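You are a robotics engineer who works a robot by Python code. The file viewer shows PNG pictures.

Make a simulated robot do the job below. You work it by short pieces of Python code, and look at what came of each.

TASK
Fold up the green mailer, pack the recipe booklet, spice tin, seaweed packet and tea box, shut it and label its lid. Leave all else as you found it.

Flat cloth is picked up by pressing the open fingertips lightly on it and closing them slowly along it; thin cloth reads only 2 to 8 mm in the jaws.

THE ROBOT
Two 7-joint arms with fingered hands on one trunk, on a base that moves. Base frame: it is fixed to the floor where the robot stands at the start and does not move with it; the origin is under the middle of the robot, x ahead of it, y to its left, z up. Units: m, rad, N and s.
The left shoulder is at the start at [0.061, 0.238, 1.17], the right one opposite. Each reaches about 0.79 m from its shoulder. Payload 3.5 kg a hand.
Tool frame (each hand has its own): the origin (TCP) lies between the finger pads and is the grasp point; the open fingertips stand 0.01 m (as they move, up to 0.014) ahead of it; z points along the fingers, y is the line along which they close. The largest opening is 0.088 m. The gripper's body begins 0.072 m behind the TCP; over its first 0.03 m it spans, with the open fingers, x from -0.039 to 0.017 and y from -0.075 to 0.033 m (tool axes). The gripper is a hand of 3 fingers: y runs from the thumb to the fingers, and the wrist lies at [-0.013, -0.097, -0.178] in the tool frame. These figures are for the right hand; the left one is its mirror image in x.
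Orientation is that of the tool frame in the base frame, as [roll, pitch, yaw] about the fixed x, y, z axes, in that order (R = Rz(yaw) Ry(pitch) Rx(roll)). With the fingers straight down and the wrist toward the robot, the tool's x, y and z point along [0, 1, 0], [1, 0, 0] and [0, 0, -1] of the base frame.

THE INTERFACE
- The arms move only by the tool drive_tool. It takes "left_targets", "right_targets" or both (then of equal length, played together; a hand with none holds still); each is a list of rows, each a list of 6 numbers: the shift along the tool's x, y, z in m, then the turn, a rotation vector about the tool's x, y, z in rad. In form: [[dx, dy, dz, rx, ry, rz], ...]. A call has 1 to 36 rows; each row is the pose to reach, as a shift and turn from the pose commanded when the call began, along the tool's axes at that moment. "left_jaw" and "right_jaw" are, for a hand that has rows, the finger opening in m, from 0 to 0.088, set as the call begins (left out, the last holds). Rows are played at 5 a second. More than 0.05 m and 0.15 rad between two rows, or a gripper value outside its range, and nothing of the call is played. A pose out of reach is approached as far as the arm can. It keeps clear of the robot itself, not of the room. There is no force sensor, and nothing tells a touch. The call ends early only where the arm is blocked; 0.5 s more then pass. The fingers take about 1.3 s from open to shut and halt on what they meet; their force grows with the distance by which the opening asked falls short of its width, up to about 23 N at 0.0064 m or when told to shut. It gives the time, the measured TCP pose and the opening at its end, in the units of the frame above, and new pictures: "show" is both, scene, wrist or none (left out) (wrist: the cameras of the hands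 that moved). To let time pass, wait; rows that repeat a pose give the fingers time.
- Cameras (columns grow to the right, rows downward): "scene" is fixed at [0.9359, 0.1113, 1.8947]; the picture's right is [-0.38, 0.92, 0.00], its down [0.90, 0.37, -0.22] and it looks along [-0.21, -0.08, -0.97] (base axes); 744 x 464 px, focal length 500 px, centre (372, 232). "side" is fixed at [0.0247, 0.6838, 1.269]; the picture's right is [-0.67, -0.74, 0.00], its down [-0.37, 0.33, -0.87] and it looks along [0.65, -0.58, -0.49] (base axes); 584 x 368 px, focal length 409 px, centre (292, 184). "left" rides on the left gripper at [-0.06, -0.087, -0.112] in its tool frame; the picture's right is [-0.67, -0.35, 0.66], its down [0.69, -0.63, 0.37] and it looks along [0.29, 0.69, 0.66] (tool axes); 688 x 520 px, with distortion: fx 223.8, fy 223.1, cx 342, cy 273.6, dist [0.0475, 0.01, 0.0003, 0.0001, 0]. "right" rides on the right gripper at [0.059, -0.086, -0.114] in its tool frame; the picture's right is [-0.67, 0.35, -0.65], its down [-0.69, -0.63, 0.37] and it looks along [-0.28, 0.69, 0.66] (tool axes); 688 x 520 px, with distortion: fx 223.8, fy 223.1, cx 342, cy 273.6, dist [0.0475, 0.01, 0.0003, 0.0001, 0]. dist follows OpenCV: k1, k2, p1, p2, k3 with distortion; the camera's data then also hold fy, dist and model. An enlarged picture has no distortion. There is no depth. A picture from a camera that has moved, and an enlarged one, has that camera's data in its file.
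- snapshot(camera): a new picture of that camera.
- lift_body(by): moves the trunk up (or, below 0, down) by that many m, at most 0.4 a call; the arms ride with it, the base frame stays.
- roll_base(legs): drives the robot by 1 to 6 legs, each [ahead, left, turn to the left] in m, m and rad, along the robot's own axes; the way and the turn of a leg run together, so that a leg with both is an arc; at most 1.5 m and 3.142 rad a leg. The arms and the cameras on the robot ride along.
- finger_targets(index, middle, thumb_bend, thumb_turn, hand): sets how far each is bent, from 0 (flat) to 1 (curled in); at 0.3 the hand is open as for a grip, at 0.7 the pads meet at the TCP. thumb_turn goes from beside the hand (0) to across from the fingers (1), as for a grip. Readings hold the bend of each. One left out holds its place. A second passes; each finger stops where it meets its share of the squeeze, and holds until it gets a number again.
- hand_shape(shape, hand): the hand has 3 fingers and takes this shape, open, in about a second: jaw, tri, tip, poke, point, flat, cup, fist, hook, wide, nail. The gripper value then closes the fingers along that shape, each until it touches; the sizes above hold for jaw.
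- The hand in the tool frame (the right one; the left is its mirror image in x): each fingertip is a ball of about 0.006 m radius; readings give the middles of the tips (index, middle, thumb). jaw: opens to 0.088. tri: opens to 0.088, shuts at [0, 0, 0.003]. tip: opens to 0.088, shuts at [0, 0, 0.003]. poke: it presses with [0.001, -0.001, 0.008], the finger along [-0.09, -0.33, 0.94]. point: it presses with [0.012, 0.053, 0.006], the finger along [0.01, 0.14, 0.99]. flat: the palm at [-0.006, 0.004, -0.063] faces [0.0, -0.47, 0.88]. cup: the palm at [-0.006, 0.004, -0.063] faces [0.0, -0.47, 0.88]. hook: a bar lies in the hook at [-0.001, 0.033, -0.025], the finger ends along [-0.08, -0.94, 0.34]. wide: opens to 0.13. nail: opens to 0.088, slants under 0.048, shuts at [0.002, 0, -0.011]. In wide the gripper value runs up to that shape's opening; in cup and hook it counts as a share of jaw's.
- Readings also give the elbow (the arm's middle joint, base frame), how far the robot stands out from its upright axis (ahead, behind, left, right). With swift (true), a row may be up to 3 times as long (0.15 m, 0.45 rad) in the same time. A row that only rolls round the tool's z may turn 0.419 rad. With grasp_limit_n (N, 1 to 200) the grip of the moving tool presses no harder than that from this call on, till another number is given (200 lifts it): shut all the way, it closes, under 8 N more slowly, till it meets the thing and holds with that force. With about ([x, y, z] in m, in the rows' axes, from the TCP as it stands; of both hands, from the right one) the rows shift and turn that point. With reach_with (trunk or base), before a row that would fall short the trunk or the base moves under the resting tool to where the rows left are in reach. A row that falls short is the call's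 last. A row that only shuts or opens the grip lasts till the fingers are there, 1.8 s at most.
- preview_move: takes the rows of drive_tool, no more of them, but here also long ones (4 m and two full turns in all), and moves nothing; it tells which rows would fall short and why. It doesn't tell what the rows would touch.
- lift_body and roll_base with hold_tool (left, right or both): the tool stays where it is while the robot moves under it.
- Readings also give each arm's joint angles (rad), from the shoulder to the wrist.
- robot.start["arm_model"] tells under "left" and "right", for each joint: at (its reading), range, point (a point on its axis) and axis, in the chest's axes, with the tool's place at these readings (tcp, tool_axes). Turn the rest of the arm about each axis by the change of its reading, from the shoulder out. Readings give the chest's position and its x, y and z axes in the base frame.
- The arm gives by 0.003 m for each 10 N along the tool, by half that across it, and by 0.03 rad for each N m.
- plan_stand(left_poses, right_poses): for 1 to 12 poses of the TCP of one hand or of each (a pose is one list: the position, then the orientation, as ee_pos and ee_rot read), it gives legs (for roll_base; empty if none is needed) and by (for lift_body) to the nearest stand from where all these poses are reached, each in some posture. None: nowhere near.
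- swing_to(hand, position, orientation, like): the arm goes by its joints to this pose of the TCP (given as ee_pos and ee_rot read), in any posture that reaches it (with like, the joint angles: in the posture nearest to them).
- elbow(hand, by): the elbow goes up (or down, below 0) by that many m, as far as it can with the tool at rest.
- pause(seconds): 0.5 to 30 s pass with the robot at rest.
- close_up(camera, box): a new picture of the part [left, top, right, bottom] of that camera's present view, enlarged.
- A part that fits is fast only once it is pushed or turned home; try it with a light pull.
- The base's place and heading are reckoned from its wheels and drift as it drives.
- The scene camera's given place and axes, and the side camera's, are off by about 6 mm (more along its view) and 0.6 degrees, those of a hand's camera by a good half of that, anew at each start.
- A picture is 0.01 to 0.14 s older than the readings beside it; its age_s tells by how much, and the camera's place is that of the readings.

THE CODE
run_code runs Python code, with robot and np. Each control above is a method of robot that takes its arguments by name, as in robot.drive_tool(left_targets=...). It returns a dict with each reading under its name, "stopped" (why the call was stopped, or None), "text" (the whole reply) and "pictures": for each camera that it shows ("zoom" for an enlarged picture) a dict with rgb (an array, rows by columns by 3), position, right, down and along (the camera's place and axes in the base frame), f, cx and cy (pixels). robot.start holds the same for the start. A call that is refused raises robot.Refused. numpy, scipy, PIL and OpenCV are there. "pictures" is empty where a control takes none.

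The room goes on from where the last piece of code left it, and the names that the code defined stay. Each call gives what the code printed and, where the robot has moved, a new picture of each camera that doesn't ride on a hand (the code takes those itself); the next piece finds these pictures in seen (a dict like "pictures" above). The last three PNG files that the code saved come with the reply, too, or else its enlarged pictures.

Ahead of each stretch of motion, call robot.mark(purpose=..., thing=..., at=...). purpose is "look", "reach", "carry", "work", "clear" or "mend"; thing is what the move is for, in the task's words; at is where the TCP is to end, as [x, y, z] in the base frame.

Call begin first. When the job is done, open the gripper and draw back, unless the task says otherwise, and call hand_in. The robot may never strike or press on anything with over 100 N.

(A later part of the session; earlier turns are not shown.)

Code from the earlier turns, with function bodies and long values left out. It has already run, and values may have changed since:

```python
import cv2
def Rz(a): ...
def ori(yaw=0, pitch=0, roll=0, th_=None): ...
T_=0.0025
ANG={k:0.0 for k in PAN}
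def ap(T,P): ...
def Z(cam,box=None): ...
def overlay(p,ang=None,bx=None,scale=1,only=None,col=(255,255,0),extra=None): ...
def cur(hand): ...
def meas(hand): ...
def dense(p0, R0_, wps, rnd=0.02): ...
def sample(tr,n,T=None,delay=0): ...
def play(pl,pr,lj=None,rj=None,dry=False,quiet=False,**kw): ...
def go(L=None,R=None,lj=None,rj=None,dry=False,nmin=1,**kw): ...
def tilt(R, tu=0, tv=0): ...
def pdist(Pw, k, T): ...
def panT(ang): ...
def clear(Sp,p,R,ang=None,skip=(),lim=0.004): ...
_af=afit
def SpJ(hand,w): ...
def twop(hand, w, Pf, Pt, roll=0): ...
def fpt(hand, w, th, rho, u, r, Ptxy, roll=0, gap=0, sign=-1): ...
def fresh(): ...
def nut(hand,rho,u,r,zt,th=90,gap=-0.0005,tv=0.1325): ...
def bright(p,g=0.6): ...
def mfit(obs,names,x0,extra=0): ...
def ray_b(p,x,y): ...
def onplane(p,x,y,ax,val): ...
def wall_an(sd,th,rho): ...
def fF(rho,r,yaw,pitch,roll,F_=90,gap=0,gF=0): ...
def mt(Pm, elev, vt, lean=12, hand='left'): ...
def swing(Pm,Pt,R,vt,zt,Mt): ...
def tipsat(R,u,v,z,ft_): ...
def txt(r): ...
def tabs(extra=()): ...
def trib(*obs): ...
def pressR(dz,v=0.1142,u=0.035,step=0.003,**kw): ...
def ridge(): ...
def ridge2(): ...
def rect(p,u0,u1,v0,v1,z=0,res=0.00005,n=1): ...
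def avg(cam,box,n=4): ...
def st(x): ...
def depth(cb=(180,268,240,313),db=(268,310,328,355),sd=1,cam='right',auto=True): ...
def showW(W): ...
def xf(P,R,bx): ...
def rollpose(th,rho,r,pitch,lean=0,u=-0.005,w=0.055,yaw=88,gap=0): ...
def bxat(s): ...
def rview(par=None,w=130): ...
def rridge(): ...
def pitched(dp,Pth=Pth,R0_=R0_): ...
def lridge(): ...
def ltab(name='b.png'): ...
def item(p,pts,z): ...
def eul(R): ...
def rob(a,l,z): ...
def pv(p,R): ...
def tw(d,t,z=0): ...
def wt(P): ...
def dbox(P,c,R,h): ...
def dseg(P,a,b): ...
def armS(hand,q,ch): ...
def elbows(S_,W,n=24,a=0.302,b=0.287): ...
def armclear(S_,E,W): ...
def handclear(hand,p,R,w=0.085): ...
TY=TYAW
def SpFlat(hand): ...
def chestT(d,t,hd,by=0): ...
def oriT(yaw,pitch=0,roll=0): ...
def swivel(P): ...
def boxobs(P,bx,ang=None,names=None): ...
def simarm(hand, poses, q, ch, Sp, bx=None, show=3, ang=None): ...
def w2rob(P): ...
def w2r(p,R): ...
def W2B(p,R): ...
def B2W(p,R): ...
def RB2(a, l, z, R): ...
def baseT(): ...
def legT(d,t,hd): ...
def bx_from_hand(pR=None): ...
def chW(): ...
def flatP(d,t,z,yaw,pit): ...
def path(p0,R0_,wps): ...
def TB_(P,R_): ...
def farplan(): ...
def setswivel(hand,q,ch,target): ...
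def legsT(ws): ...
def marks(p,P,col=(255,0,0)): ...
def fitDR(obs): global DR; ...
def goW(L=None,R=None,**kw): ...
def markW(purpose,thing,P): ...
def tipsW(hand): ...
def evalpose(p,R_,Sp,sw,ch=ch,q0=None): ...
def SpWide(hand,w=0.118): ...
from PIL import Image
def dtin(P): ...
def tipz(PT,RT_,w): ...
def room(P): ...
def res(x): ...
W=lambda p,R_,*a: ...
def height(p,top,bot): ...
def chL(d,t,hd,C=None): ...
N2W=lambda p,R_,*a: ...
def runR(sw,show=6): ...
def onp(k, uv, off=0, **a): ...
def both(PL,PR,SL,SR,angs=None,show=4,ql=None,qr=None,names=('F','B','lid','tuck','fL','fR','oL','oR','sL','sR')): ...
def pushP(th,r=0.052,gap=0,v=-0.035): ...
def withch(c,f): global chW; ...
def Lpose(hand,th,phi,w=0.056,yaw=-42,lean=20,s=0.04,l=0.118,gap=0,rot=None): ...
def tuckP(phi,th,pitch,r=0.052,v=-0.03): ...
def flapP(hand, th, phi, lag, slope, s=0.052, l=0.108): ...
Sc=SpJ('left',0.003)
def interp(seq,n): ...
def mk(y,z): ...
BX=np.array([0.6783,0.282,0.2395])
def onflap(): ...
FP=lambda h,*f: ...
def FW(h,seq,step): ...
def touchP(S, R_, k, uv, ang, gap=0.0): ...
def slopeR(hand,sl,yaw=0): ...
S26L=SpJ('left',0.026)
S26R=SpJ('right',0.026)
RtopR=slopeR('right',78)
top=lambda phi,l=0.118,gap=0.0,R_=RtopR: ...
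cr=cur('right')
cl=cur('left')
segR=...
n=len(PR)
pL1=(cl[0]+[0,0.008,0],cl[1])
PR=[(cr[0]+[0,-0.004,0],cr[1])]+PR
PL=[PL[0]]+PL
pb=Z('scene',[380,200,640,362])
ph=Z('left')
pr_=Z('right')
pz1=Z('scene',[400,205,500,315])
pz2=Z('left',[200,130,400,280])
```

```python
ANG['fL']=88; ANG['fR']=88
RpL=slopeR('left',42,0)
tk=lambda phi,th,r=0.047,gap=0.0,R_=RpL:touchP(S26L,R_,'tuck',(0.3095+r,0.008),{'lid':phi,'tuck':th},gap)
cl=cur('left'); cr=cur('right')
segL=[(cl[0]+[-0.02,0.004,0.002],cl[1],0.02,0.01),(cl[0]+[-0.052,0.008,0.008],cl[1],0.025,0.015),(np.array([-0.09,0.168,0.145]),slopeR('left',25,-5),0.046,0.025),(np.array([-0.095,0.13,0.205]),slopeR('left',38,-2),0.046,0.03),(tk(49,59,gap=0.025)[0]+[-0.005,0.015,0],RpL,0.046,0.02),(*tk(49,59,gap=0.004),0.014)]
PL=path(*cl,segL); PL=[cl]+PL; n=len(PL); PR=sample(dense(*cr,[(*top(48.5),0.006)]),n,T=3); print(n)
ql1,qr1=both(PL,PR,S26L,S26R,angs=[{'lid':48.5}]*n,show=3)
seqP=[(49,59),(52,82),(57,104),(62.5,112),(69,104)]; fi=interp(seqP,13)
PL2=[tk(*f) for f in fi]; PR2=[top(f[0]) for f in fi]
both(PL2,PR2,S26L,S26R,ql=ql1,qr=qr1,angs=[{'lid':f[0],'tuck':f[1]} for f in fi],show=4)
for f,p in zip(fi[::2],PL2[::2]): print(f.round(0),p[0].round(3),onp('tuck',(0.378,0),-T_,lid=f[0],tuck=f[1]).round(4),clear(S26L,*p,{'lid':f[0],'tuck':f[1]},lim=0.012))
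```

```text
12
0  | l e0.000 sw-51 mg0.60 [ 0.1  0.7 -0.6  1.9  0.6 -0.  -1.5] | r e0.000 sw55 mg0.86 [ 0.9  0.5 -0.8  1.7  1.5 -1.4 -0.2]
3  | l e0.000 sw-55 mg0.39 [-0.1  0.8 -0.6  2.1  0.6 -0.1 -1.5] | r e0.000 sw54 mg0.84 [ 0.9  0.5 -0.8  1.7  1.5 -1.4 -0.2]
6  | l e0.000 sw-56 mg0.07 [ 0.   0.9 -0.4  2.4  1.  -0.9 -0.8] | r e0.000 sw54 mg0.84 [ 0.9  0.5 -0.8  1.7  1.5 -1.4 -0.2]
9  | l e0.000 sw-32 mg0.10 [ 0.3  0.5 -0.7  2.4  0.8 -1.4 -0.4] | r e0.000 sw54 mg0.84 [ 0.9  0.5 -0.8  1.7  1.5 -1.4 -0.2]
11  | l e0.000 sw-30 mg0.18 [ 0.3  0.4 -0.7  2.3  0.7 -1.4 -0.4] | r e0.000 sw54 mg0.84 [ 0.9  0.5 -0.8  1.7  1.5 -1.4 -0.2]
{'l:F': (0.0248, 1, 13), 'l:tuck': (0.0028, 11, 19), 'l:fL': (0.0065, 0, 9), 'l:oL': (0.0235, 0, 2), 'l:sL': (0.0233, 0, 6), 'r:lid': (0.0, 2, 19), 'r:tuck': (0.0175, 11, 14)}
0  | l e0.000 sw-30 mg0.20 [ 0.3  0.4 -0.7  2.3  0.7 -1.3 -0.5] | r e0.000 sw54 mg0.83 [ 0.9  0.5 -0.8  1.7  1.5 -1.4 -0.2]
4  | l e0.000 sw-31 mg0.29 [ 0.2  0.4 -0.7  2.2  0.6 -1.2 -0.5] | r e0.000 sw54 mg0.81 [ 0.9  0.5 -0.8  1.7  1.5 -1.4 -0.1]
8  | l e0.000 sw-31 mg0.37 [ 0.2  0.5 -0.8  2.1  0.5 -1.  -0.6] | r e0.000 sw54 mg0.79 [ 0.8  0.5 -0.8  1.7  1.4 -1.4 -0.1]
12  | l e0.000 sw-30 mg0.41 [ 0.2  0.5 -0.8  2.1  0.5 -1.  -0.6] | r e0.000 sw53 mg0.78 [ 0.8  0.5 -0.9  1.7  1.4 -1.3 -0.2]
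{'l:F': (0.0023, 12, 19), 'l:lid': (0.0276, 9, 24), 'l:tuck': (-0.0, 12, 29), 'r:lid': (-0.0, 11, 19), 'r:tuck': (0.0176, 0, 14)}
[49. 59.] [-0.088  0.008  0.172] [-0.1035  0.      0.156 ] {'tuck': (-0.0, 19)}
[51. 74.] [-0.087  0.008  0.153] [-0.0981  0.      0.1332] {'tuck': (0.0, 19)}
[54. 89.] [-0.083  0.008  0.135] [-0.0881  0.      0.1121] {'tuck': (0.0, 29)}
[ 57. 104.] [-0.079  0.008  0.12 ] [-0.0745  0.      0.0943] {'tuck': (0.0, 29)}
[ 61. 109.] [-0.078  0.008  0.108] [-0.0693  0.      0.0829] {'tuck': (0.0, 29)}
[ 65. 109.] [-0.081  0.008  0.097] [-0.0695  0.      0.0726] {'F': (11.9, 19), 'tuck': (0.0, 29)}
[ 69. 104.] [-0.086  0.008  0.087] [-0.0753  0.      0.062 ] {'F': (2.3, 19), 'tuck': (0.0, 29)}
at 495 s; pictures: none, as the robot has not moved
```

```python
markW('reach','green mailer',B2W(*tk(49,59))[0])
r=play(PL,PR,lj=0.026)
pb=Z('scene',[380,200,640,362]); ph=Z('left'); pr_=Z('right'); _af([pb,ph,pr_],['BX','lid','tuck'],scales=(4,2,1.2),init={'lid':48}); print(wt(np.r_[BX[:2],0]),np.degrees(BX[2]-TY)); print(clear(S26R,*meas('right'),lim=0.02),clear(S26L,*meas('left'),lim=0.02))
Image.fromarray(np.hstack([overlay({**ph,'rgb':bright(ph,0.7)}),overlay({**pr_,'rgb':bright(pr_,0.7)})])).save('/tmp/h.png'); Image.fromarray(overlay(pb)).save('/tmp/b.png')
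```

```text
12 rows; clock 497.8
left tcp [-0.0888  0.0058  0.1788] err mm [ 0.2 -2.2  2.6] rad [ 0.004 -0.007 -0.001] open 0.0263 bend [0.59, 0.58, 0.59, 1.0] 
    tips [[-0.0898, -0.0126, 0.1733], [-0.0792, -0.0146, 0.1844], [-0.0863, 0.0255, 0.1765]] 
    q [0.278, 0.438, -0.71, 2.351, 0.677, -1.37, -0.426] elb [-0.346  0.318  0.178]
right tcp [-0.0016 -0.0003  0.1657] err mm [ 1.1 -0.3  2.1] rad [-0.002  0.001  0.001] open 0.025 bend [0.58, 0.58, 0.59, 1.0] 
    tips [[-0.0055, 0.0182, 0.1618], [0.0079, 0.0191, 0.1644], [-0.001, -0.02, 0.1632]] 
    q [0.909, 0.473, -0.82, 1.695, 1.484, -1.389, -0.131] elb [-0.168 -0.34   0.288]
inliers 255 / 678 DR [-0.0049  0.0073  0.0067] BX [0.6741 0.2919 0.2486] {'lid': 43.9, 'tuck': 71.3}
[0.2084 0.1458 0.    ] 2.2820600003752842
{'lid': (1.4, 19), 'tuck': (17.5, 4)} {'tuck': (3.2, 19)}
at 498 s; pictures: scene, side, h.png, b.png
```

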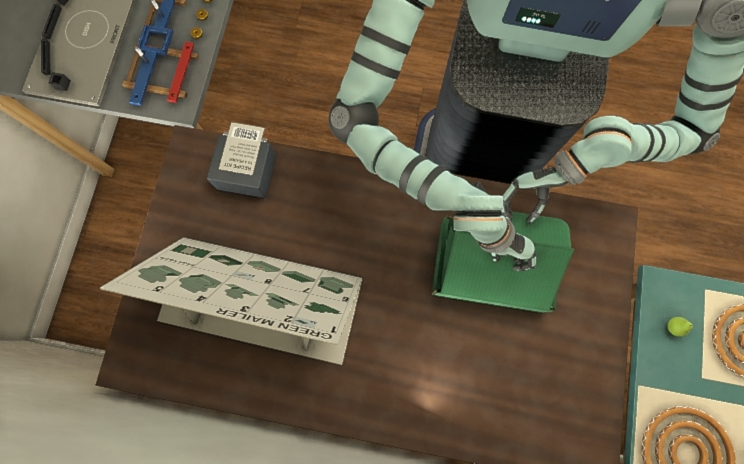

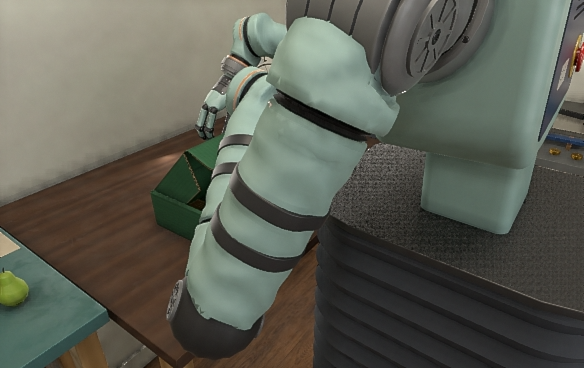

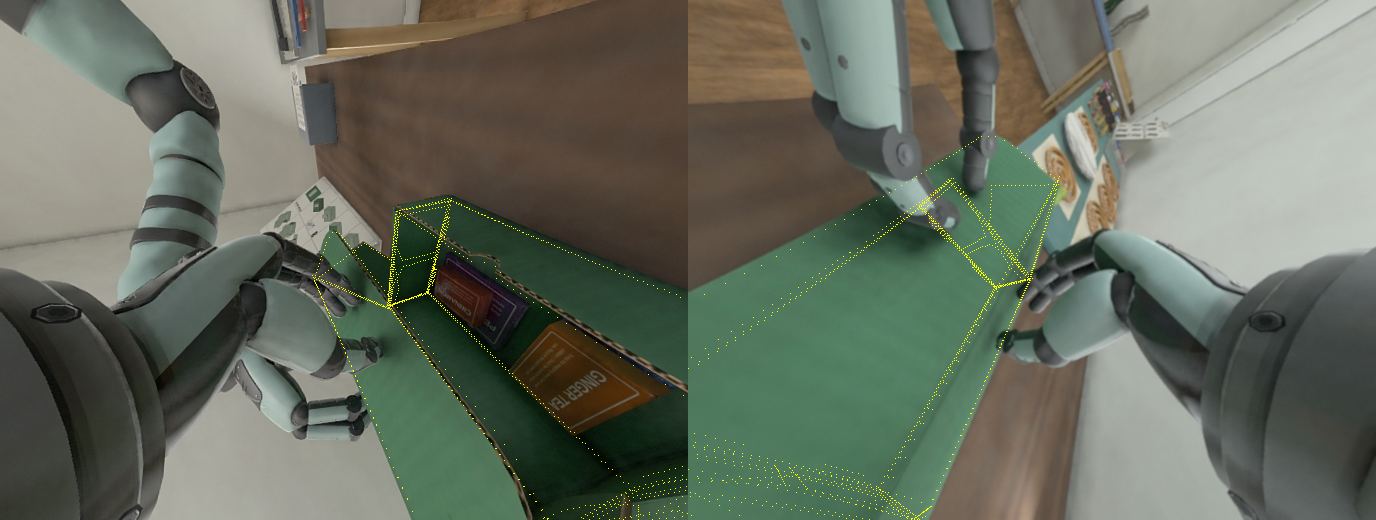

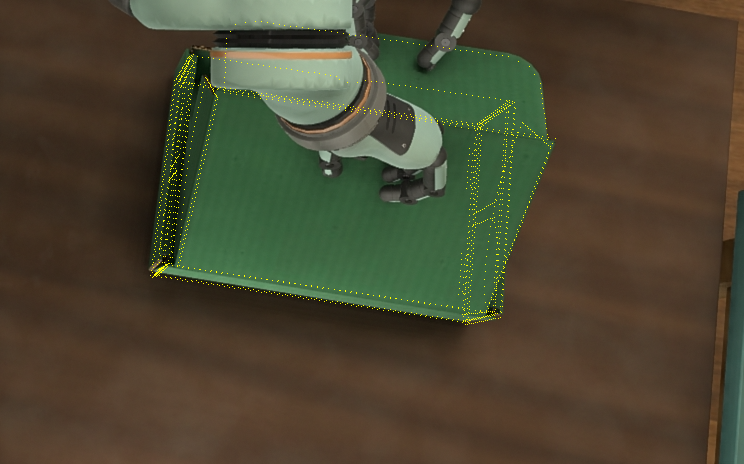

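```python
T=panT(ANG)
pm,Rm=meas('right'); cR=ap(np.linalg.inv(T['lid']),pm+Rm@np.array([0,0,0.003])); pl,Rl=meas('left'); cL=ap(np.linalg.inv(T['tuck']),pl+Rl@np.array([0,0,0.003])); print(cR,cL,cR[0]-0.1545,cL[0]-0.3095)
lR=cR[0]-0.1545; rL=cL[0]-0.3095
RtopR=slopeR('right',78,-2); RpL=slopeR('left',42,-2)
top=lambda phi,l=None,gap=0.0,v=None:touchP(S26R,RtopR,'lid',(0.1545+(l or lR),cR[1] if v is None else v),{'lid':phi},gap)
tk=lambda phi,th,r=0.044,gap=0.0,v=0.004:touchP(S26L,RpL,'tuck',(0.3095+r,v),{'lid':phi,'tuck':th},gap)
print(top(44)[0],cur('right')[0],tk(44,71,rL)[0],cur('left')[0])
seqP=[(47,80,(rL+0.044)/2),(51,92,0.044),(57,106,0.044)]
eR=np.array([-0.001,0,-0.002]); eL=np.array([0,0.002,-0.0025])
markW('work','green mailer',B2W(*tk(67.5,106))[0])
r=go(L=[(tk(*f)[0]+eL,RpL,0.008,0.005) for f in seqP],R=[(top(f[0])[0]+eR,RtopR,0.004,0.003) for f in seqP])
pb=Z('scene',[380,200,640,362]); ph=Z('left'); pr_=Z('right'); _af([pb,ph,pr_],['BX','lid','tuck'],scales=(6,3,1.2),init={'lid':57,'tuck':104}); print(wt(np.r_[BX[:2],0]),np.degrees(BX[2]-TY)); print(clear(S26R,*meas('right'),lim=0.02),clear(S26L,*meas('left'),lim=0.02))
Image.fromarray(np.hstack([overlay({**ph,'rgb':bright(ph,0.7)}),overlay({**pr_,'rgb':bright(pr_,0.7)})])).save('/tmp/h.png'); Image.fromarray(overlay(pb)).save('/tmp/b.png')
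```

```text
[ 0.2661 -0.0099 -0.0131] [ 0.3552  0.0024 -0.0129] 0.11160705564676801 0.045740657666568596
[ 0.0087 -0.0099  0.165 ] [ 0.0084 -0.0095  0.1637] [-0.076   0.0041  0.1763] [-0.0772  0.0048  0.1763]
8 rows; clock 500.5
left tcp [-0.0768  0.0039  0.1211] err mm [-0.7 -2.1  2. ] rad [ 0.001 -0.004 -0.   ] open 0.0258 bend [0.58, 0.58, 0.58, 1.0] 
    tips [[-0.0783, -0.0156, 0.1153], [-0.0691, -0.0155, 0.1255], [-0.0752, 0.024, 0.1199]] 
    q [0.176, 0.435, -0.759, 2.222, 0.497, -1.14, -0.515] elb [-0.349  0.338  0.164]
right tcp [-0.0097 -0.0099  0.1467] err mm [ 1.  -0.   2.2] rad [ 0.001  0.003 -0.001] open 0.0251 bend [0.58, 0.58, 0.59, 1.0] 
    tips [[-0.0129, 0.0087, 0.1429], [0.0005, 0.0091, 0.1455], [-0.0099, -0.0296, 0.1442]] 
    q [0.857, 0.482, -0.84, 1.733, 1.464, -1.368, -0.169] elb [-0.194 -0.338  0.272]
inliers 186 / 499 DR [-0.0049  0.0073  0.0067] BX [0.6875 0.2913 0.2413] {'lid': 64.8, 'tuck': 86.7}
[0.2214 0.1425 0.    ] 1.8605833247837087
{'lid': (10.1, 19)} {'lid': (18.2, 29), 'tuck': (4.0, 29)}
at 501 s; pictures: scene, side, h.png, b.png
```

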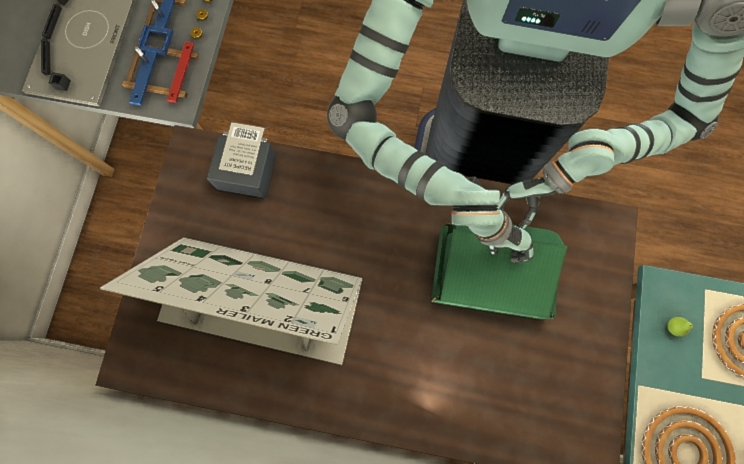

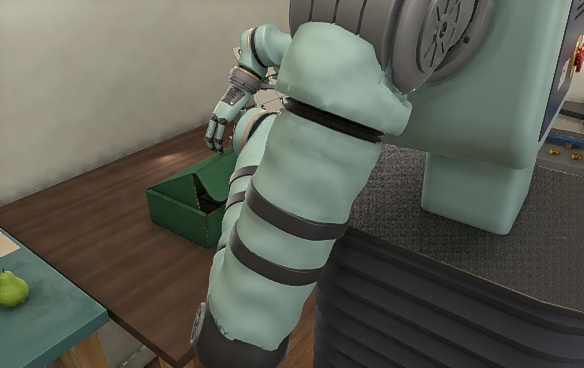

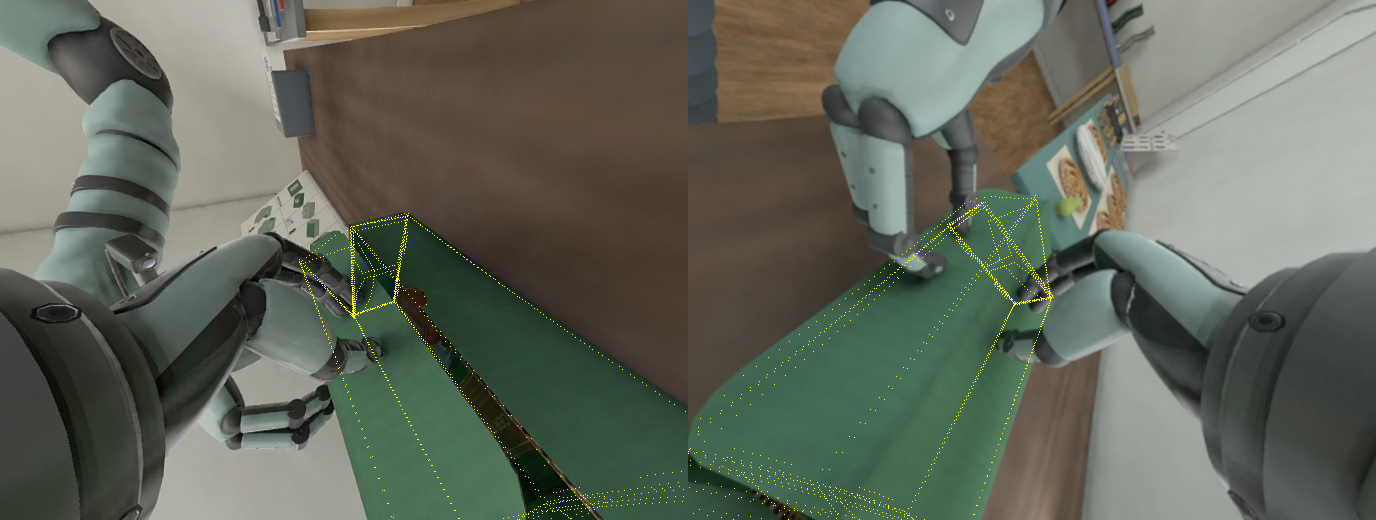

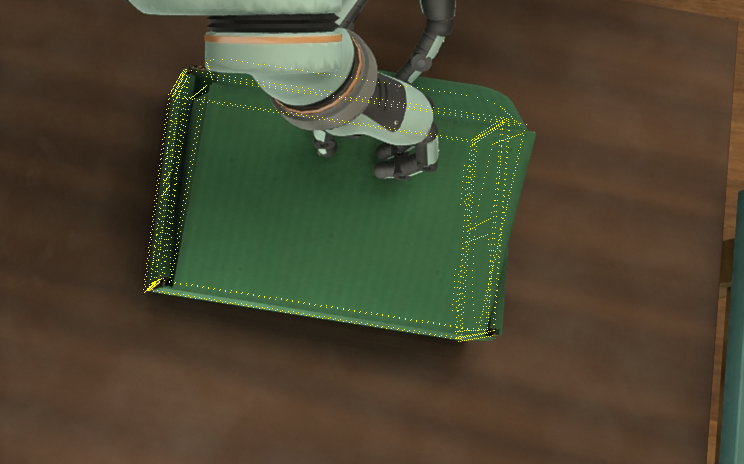

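```python
pd=Z('side',[120,120,270,260]); phz=Z('left',[260,190,620,520])
for a,b in[(58,92),(55,95),(62,88)]:
    _af([pb,ph,pr_,pd,phz],['BX','lid','tuck'],scales=(3,1.2),init={'lid':a,'tuck':b},apply=False)
_af([pb,ph,pr_,pd,phz],['BX','lid','tuck'],scales=(3,1.2),init={'lid':58,'tuck':92})
Image.fromarray(overlay({**phz,'rgb':bright(phz,0.7)},only=['lid','tuck','F'])).save('/tmp/a.png'); Image.fromarray(overlay({**pd,'rgb':bright(pd,0.7)},only=['lid','tuck','F','fL','oL'])).save('/tmp/c.png'); Image.fromarray(overlay(pb)).save('/tmp/b.png')
print(clear(S26R,*meas('right'),lim=0.02),clear(S26L,*meas('left'),lim=0.02), onp('tuck',(0.378,0),-T_))
```

```text
inliers 409 / 1138 DR [-0.0049  0.0073  0.0067] BX [0.6866 0.2932 0.2377] {'lid': 60.7, 'tuck': 85.2}
inliers 329 / 1477 DR [-0.0049  0.0073  0.0067] BX [0.6865 0.2933 0.2386] {'lid': 51.5, 'tuck': 87.1}
inliers 408 / 1132 DR [-0.0049  0.0073  0.0067] BX [0.6866 0.2932 0.2378] {'lid': 60.7, 'tuck': 85.1}
inliers 409 / 1138 DR [-0.0049  0.0073  0.0067] BX [0.6866 0.2932 0.2377] {'lid': 60.7, 'tuck': 85.2}
{'lid': (1.5, 19)} {'tuck': (0.1, 29)} [-0.0957  0.      0.0941]
at 501 s; pictures: a.png, c.png, b.png
```

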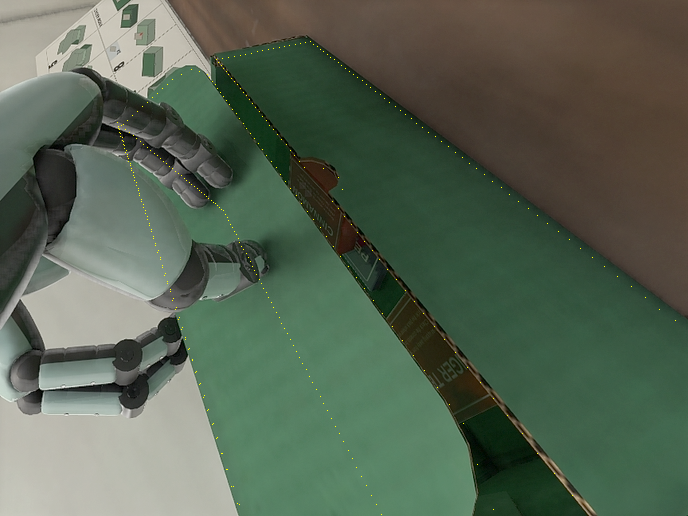

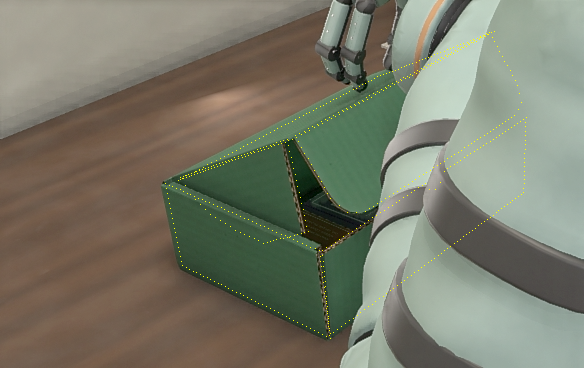

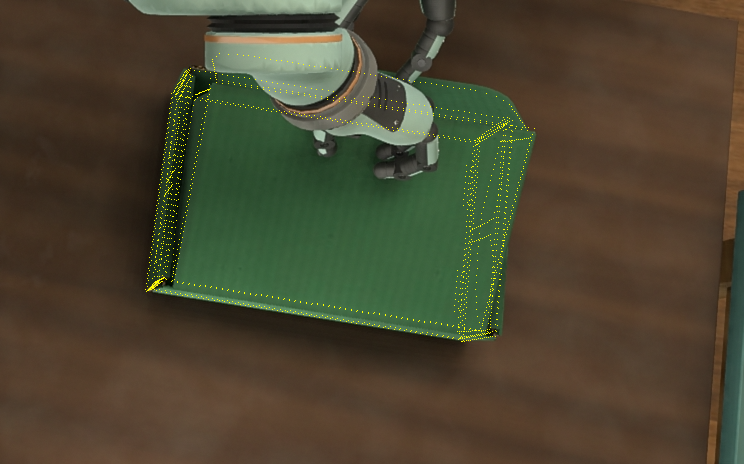

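```python
S50R=SpJ('right',0.05); Rbk=slopeR('right',80,0); pBk=np.array([0.11,0.0,0.052])
T=panT(ANG)
for _ in range(40):
    Pq=pBk+S50R[:,:3]@Rbk.T; d=min((pdist(Pq,k,T)-S50R[:,3]).min() for k in('B','lid')); pBk[0]-=min(d,0.004)
print(pBk,clear(S50R,pBk,Rbk,lim=0.012))
cr=cur('right'); print(cr[0])
segR=[(cr[0]+[0.02,0.002,0.008],cr[1],0.025,0.01),(np.array([pBk[0]+0.004,0,0.105]),Rbk,0.04,0.02),(pBk+[0.008,0,0.003],Rbk,0.025,0.004),(pBk,Rbk,0.006)]
PR=path(*cr,segR); print(len(PR)); both(None,PR,S26L,S50R,show=3);
```

```text
[0.0981 0.     0.052 ] {'B': (-0.0, 13), 'lid': (0.2, 13)}
[-0.023  -0.0083  0.1445]
8
0  | l e0.000 sw-29 mg0.31 [ 0.2  0.4 -0.8  2.2  0.5 -1.1 -0.5] | r e0.000 sw54 mg0.86 [ 0.9  0.5 -0.8  1.7  1.5 -1.4 -0.2]
3  | l e0.000 sw-29 mg0.31 [ 0.2  0.4 -0.8  2.2  0.5 -1.1 -0.5] | r e0.000 sw50 mg0.64 [ 1.1  0.2 -0.8  1.   1.6 -1.3 -0.7]
6  | l e0.000 sw-29 mg0.31 [ 0.2  0.4 -0.8  2.2  0.5 -1.1 -0.5] | r e0.000 sw46 mg0.49 [ 1.1  0.1 -0.7  0.6  1.7 -1.2 -1. ]
7  | l e0.000 sw-29 mg0.31 [ 0.2  0.4 -0.8  2.2  0.5 -1.1 -0.5] | r e0.000 sw47 mg0.51 [ 1.1  0.1 -0.7  0.6  1.6 -1.2 -1. ]
{'l:lid': (0.0287, 7, 28), 'l:tuck': (-0.0016, 7, 29), 'r:B': (0.0, 7, 13), 'r:lid': (0.0002, 7, 13), 'r:fR': (0.0288, 7, 38)}
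at 501 s; pictures: none, as the robot has not moved
```

```python
pBk=np.array([0.0965,0,0.058])
segR=[(cr[0]+[0.02,0.002,0.008],cr[1],0.025,0.01),(np.array([pBk[0]+0.006,0,0.105]),Rbk,0.04,0.02),(pBk+[0.008,0,0.003],Rbk,0.025,0.004),(pBk,Rbk,0.006)]
markW('mend','green mailer',B2W(pBk,Rbk)[0])
r=go(R=segR,rj=0.05)
def look2(init=None,prm=('BX','lid','tuck')):
    global pb,ph,pr_,pd,phz
    pb=Z('scene',[380,200,640,362]); ph=Z('left'); pr_=Z('right'); pd=Z('side',[120,120,270,260]); phz=Z('left',[260,190,620,520])
    _af([pb,ph,pr_,pd,phz],list(prm),scales=(4,2,1.2),init=init); print(wt(np.r_[BX[:2],0]),np.degrees(BX[2]-TY),'tuck tip',onp('tuck',(0.378,0),-T_).round(4))
    Image.fromarray(overlay({**phz,'rgb':bright(phz,0.7)},only=['lid','tuck','F'])).save('/tmp/a.png'); Image.fromarray(overlay({**pd,'rgb':bright(pd,0.7)},only=['lid','tuck','F','fL','oL'])).save('/tmp/c.png'); Image.fromarray(overlay(pb)).save('/tmp/b.png')
look2(); print(clear(S50R,*meas('right'),lim=0.02),clear(S26L,*meas('left'),lim=0.02))
```

```text
8 rows; clock 502.6
left tcp [-0.089  0.005  0.121] err mm [-0.4 -2.   1.9] rad [ 0.003 -0.004 -0.   ] open 0.0234 bend [0.58, 0.58, 0.6, 1.0] 
    tips [[-0.0903, -0.0146, 0.1152], [-0.0806, -0.0139, 0.1261], [-0.0868, 0.0235, 0.1192]] 
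    q [0.175, 0.435, -0.761, 2.224, 0.496, -1.141, -0.513] elb [-0.365  0.336  0.164]
right tcp [0.0986 0.0023 0.0587] err mm [2.1 2.3 0.7] rad [-0.001 -0.     0.   ] open 0.0493 bend [0.47, 0.48, 0.48, 1.0] 
    tips [[0.0952, 0.034, 0.0554], [0.1085, 0.0337, 0.0562], [0.0997, -0.0289, 0.0559]] 
    q [1.047, 0.14, -0.74, 0.737, 1.623, -1.18, -0.923] elb [-0.169 -0.231  0.296]
inliers 388 / 996 DR [-0.0049  0.0073  0.0067] BX [0.688  0.2941 0.2337] {'lid': 61.1, 'tuck': 83.4}
[0.2224 0.1451 0.    ] 1.4244031847805865 tuck tip [-0.0975  0.      0.0941]
{'B': (0.8, 14), 'lid': (0.9, 14)} {'tuck': (0.3, 29)}
at 503 s; pictures: scene, side, a.png, c.png, b.png
```

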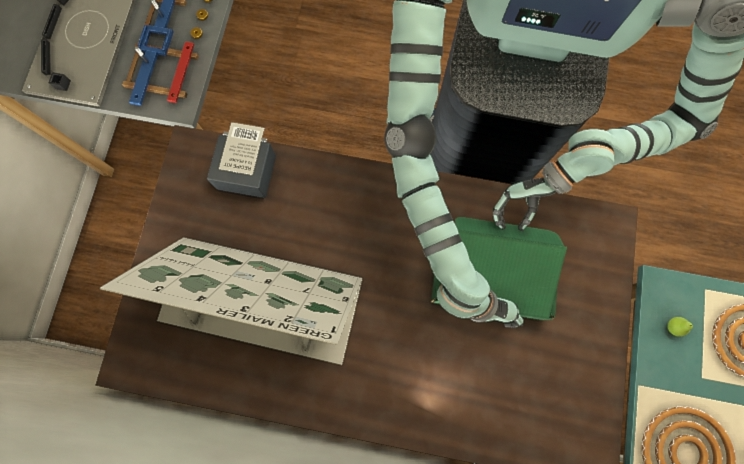

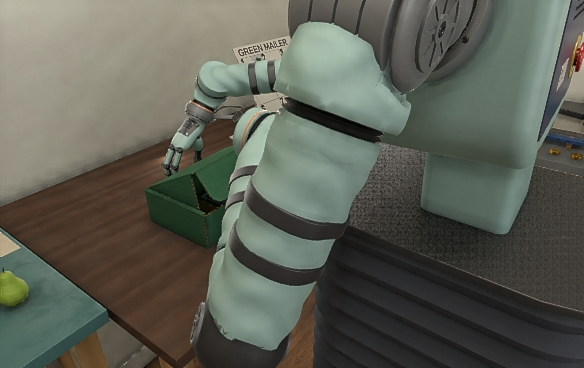

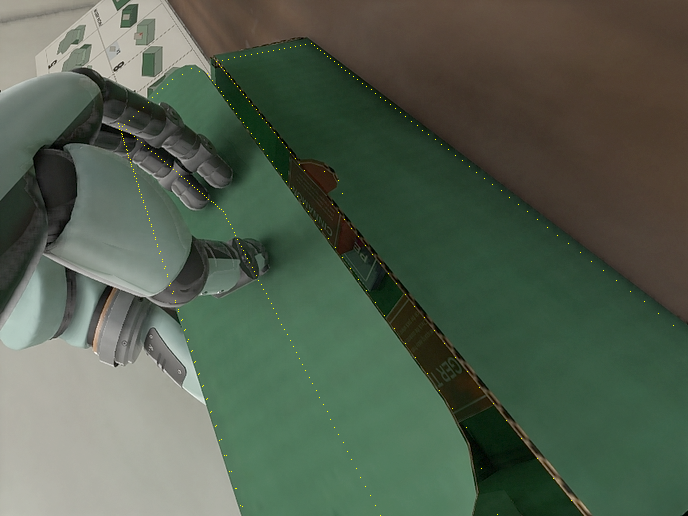

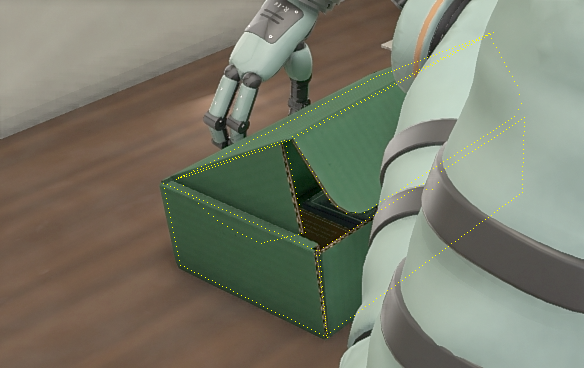

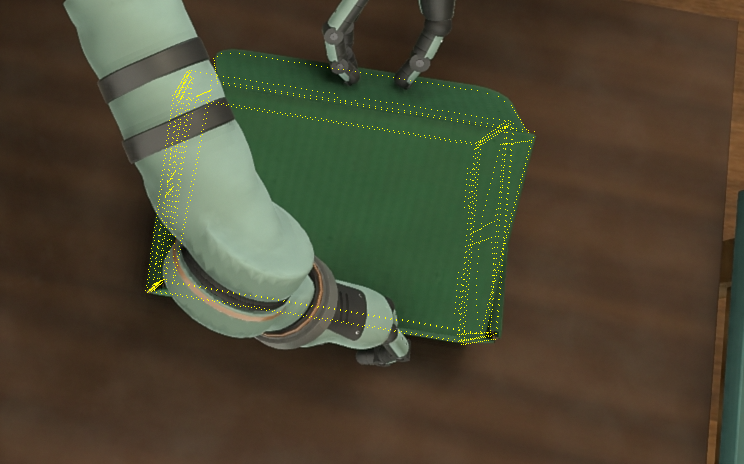

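```python
T=panT(ANG); pl,Rl=meas('left'); cL=ap(np.linalg.inv(T['tuck']),pl+Rl@np.array([0,0,0.003])); rL=cL[0]-0.3095; print(rL,cL[1])
RpL=cur('left')[1]; eL=cur('left')[0]-tk(ANG['lid'],ANG['tuck'],rL,v=cL[1])[0]; print(eL)
seqP=[(60.5,96,rL),(60,111,rL)]
markW('work','green mailer',B2W(*tk(67.5,106))[0])
r=go(L=[(tk(*f,v=cL[1])[0]+eL,RpL,0.007,0.004) for f in seqP])
look2({'lid':60,'tuck':106}); print(clear(S50R,*meas('right'),lim=0.02),clear(S26L,*meas('left'),lim=0.02))
```

```text
0.0428563188456646 0.003932296997845142
[ 0.0002  0.002  -0.0018]
3 rows; clock 503.7
left tcp [-0.0767  0.0045  0.113 ] err mm [-1.1 -1.5  1.5] rad [-0.001 -0.005 -0.005] open 0.0237 bend [0.58, 0.59, 0.6, 1.0] 
    tips [[-0.0781, -0.0151, 0.1073], [-0.0695, -0.0147, 0.1185], [-0.0736, 0.023, 0.1117]] 
    q [0.206, 0.445, -0.754, 2.168, 0.511, -1.086, -0.536] elb [-0.355  0.333  0.171]
right tcp [0.0971 0.0021 0.059 ] err mm [2.2 2.4 1. ] rad [-0.001  0.002 -0.005] open 0.0503 bend [0.47, 0.48, 0.47, 1.0] 
    tips [[0.0926, 0.0329, 0.0536], [0.107, 0.0335, 0.0565], [0.0981, -0.0291, 0.0562]] 
    q [1.049, 0.138, -0.74, 0.731, 1.623, -1.18, -0.922] elb [-0.169 -0.228  0.296]
inliers 373 / 872 DR [-0.0049  0.0073  0.0067] BX [0.69   0.2931 0.2369] {'lid': 72.9, 'tuck': 122.2}
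[0.2242 0.1437 0.    ] 1.6111895776958025 tuck tip [-0.0525  0.      0.0532]
{'B': (-0.2, 14), 'lid': (-0.0, 14)} {'lid': (-4.6, 29), 'tuck': (-5.3, 29)}
at 504 s; pictures: scene, side, a.png, c.png, b.png
```

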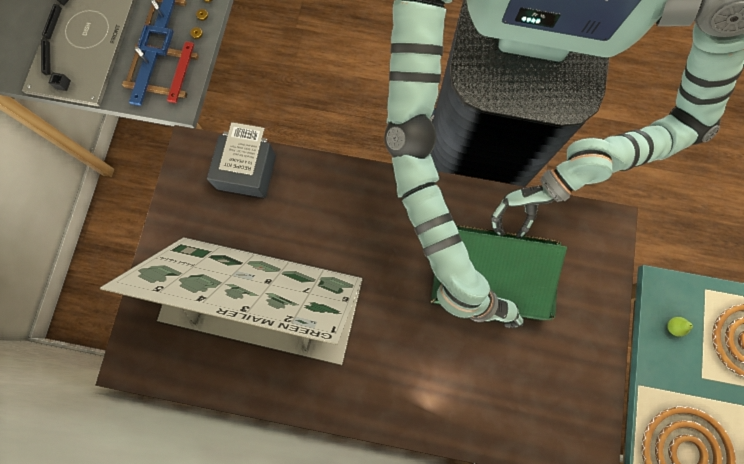

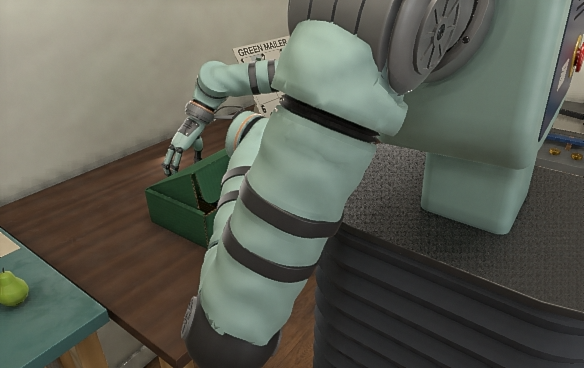

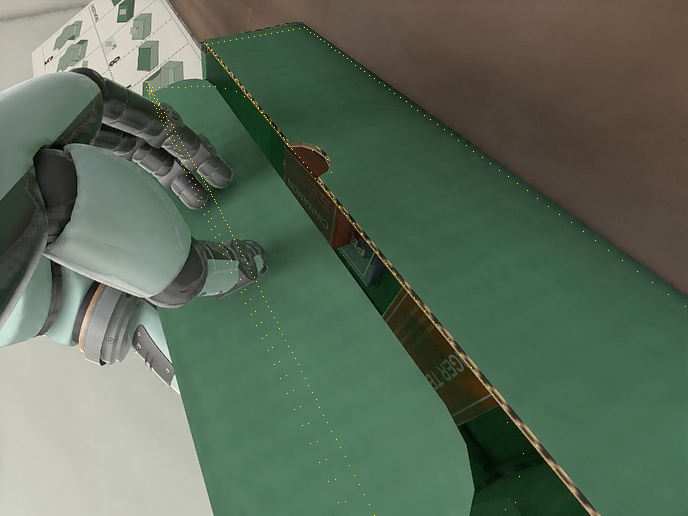

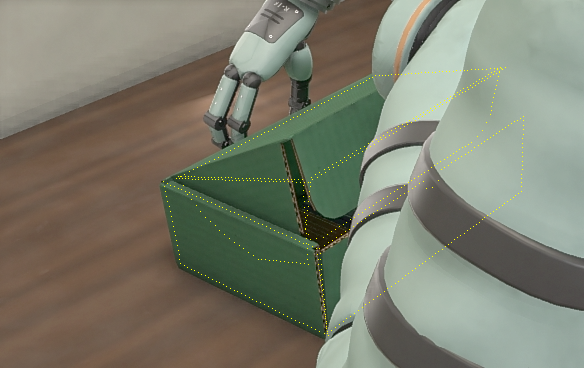

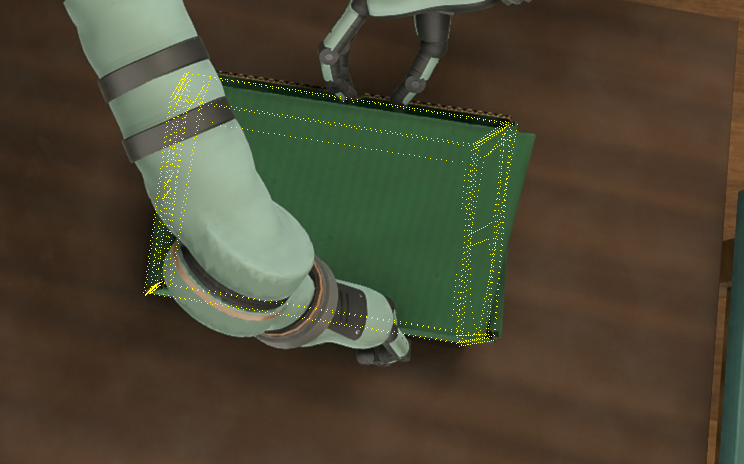

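```python
ANG['lid']=60.7; ANG['tuck']=106; BX=np.array([0.689,0.294,0.235])
pics=[pb,ph,pr_,pd,phz]
_af(pics,['BX','tuck'],scales=(2,1.2)); _af(pics,['BX','lid','tuck'],scales=(1.5,1.0))
print(onp('tuck',(0.378,0),-T_).round(4),onp('F',(-0.153,0)).round(4),clear(S26L,*meas('left'),lim=0.02))
Image.fromarray(overlay({**phz,'rgb':bright(phz,0.7)},only=['lid','tuck','F'])).save('/tmp/a.png'); Image.fromarray(overlay({**pd,'rgb':bright(pd,0.7)},only=['lid','tuck','F','fL','oL'])).save('/tmp/c.png'); Image.fromarray(overlay(pb)).save('/tmp/b.png')
```

```text
inliers 374 / 1071 DR [-0.0049  0.0073  0.0067] BX [0.6889 0.2939 0.2376] {'tuck': 98.4}
inliers 409 / 1098 DR [-0.0049  0.0073  0.0067] BX [0.689  0.2937 0.2379] {'lid': 60.8, 'tuck': 100.9}
[-0.0791  0.      0.0851] [-0.0814  0.      0.0727] {'tuck': (-4.4, 29)}
at 504 s; pictures: a.png, c.png, b.png
```

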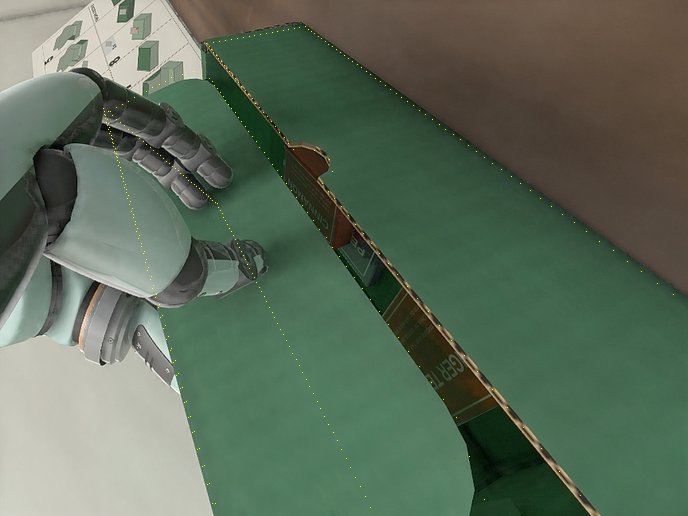

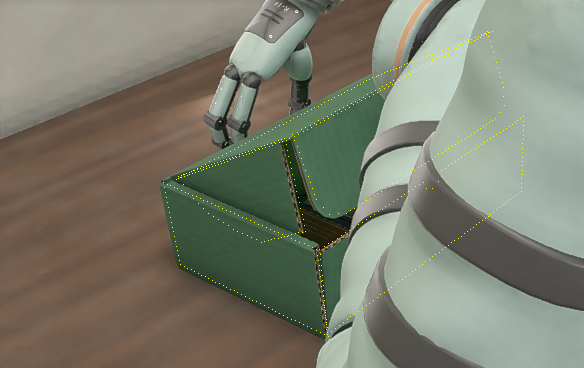

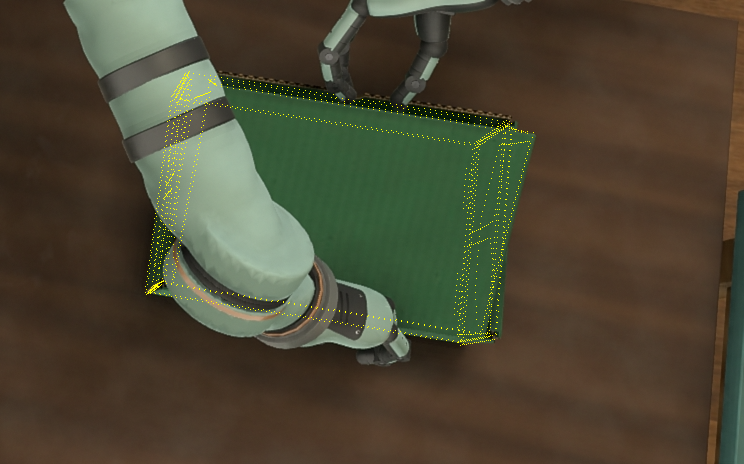

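```python
c0=cur('left')
markW('work','green mailer',B2W(c0[0]+[0.002,0,-0.0235],c0[1])[0])
r=go(L=[(c0[0]+[0.0035,0,-0.006],c0[1],0.005,0.002),(c0[0]+[0.002,0,-0.0235],c0[1],0.005)])
def look3(init):
    global pb,ph,pr_,pd,phz
    pb=Z('scene',[380,200,640,362]); ph=Z('left'); pr_=Z('right'); pd=Z('side',[120,120,270,260]); phz=Z('left',[260,190,620,520])
    _af([pb,ph,pr_,pd,phz],['BX','lid','tuck'],scales=(2,1.2),init=init); print(wt(np.r_[BX[:2],0]),np.degrees(BX[2]-TY),'tuck tip',onp('tuck',(0.378,0),-T_).round(4))
    Image.fromarray(overlay({**phz,'rgb':bright(phz,0.7)},only=['lid','tuck','F'])).save('/tmp/a.png'); Image.fromarray(overlay({**pd,'rgb':bright(pd,0.7)},only=['lid','tuck','F','fL','oL'])).save('/tmp/c.png'); Image.fromarray(overlay(pb)).save('/tmp/b.png')
look3({'lid':68,'tuck':105})
```

```text
5 rows; clock 505.2
left tcp [-0.0746  0.0046  0.0895] err mm [-0.1 -2.4  1.5] rad [ 0.002 -0.005 -0.004] open 0.0234 bend [0.58, 0.57, 0.6, 1.0] 
    tips [[-0.076, -0.015, 0.0837], [-0.0658, -0.0157, 0.0941], [-0.0714, 0.0231, 0.0883]] 
    q [0.192, 0.445, -0.775, 2.096, 0.464, -0.99, -0.567] elb [-0.358  0.338  0.169]
right tcp [0.0962 0.0027 0.0588] err mm [2.1 2.6 0.8] rad [-0.001  0.002 -0.003] open 0.0501 bend [0.47, 0.48, 0.47, 1.0] 
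    tips [[0.0906, 0.0334, 0.0544], [0.1061, 0.034, 0.0563], [0.0971, -0.0285, 0.056]] 
    q [1.049, 0.14, -0.74, 0.735, 1.623, -1.18, -0.92] elb [-0.173 -0.228  0.294]
inliers 401 / 904 DR [-0.0049  0.0073  0.0067] BX [0.6876 0.293  0.2518] {'lid': 65.0, 'tuck': 99.4}
[0.2218 0.1441 0.    ] 2.4645239611486374 tuck tip [-0.0812  0.      0.074 ]
at 505 s; pictures: scene, side, a.png, c.png, b.png
```

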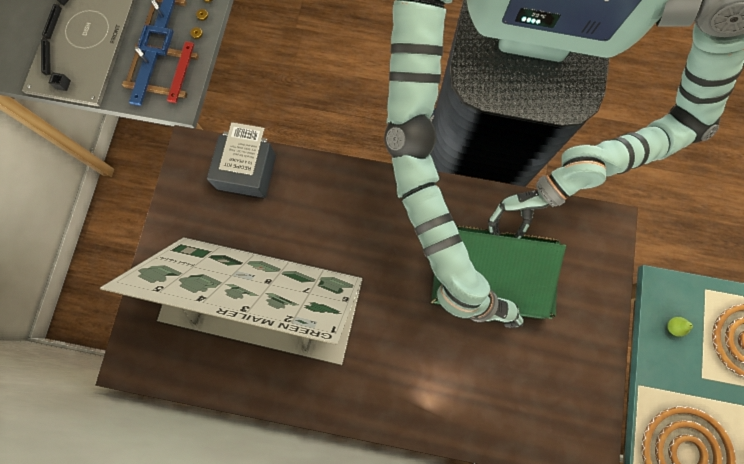

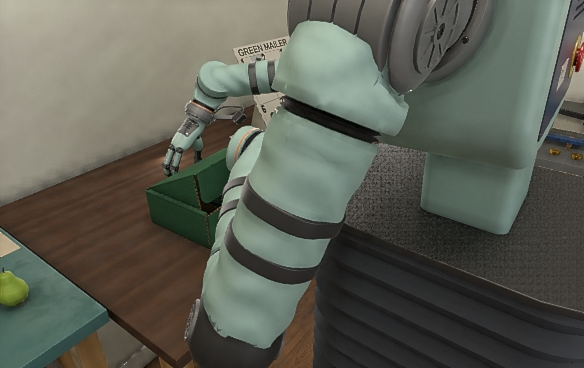

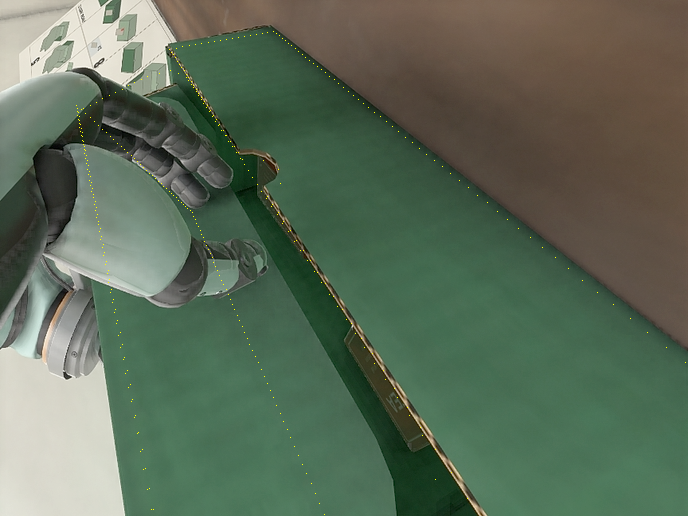

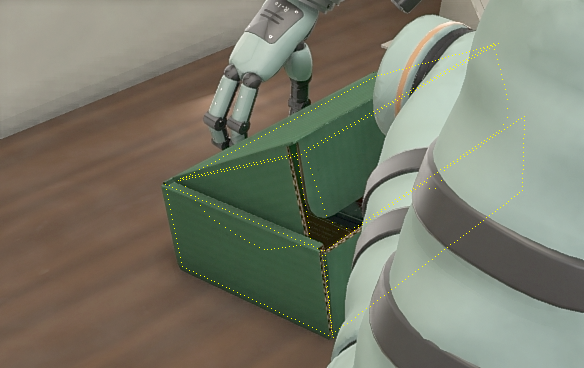

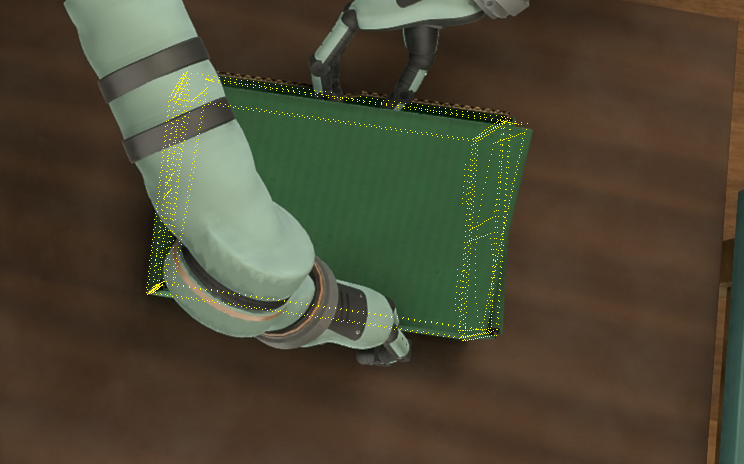

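```python
pics=[pb,ph,pr_,pd,phz]
for a,b in[(61,106),(61,114),(62,110),(60,112)]:
    _af(pics,['BX','lid','tuck'],scales=(1.5,1.0),init={'lid':a,'tuck':b},apply=False)
pd2=Z('side',[165,150,245,230])
ims=[]
for a,b in[(61,104),(61,114)]:
    ims.append(np.vstack([overlay({**phz,'rgb':bright(phz,0.6)},ang={'lid':a,'tuck':b},only=['tuck','F']),cv2.resize(overlay({**pd2,'rgb':bright(pd2,0.6)},ang={'lid':a,'tuck':b},only=['tuck','F','fL']),(688,434))]))
Image.fromarray(np.hstack(ims)).save('/tmp/a.png')
```

```text
inliers 391 / 1058 DR [-0.0049  0.0073  0.0067] BX [0.6875 0.293  0.2511] {'lid': 61.9, 'tuck': 101.0}
inliers 366 / 1099 DR [-0.0049  0.0073  0.0067] BX [0.6875 0.2931 0.2506] {'lid': 59.5, 'tuck': 117.6}
inliers 341 / 994 DR [-0.0049  0.0073  0.0067] BX [0.6875 0.293  0.2508] {'lid': 62.2, 'tuck': 107.7}
inliers 367 / 1101 DR [-0.0049  0.0073  0.0067] BX [0.6875 0.2931 0.2506] {'lid': 59.7, 'tuck': 117.9}
at 505 s; pictures: a.png
```

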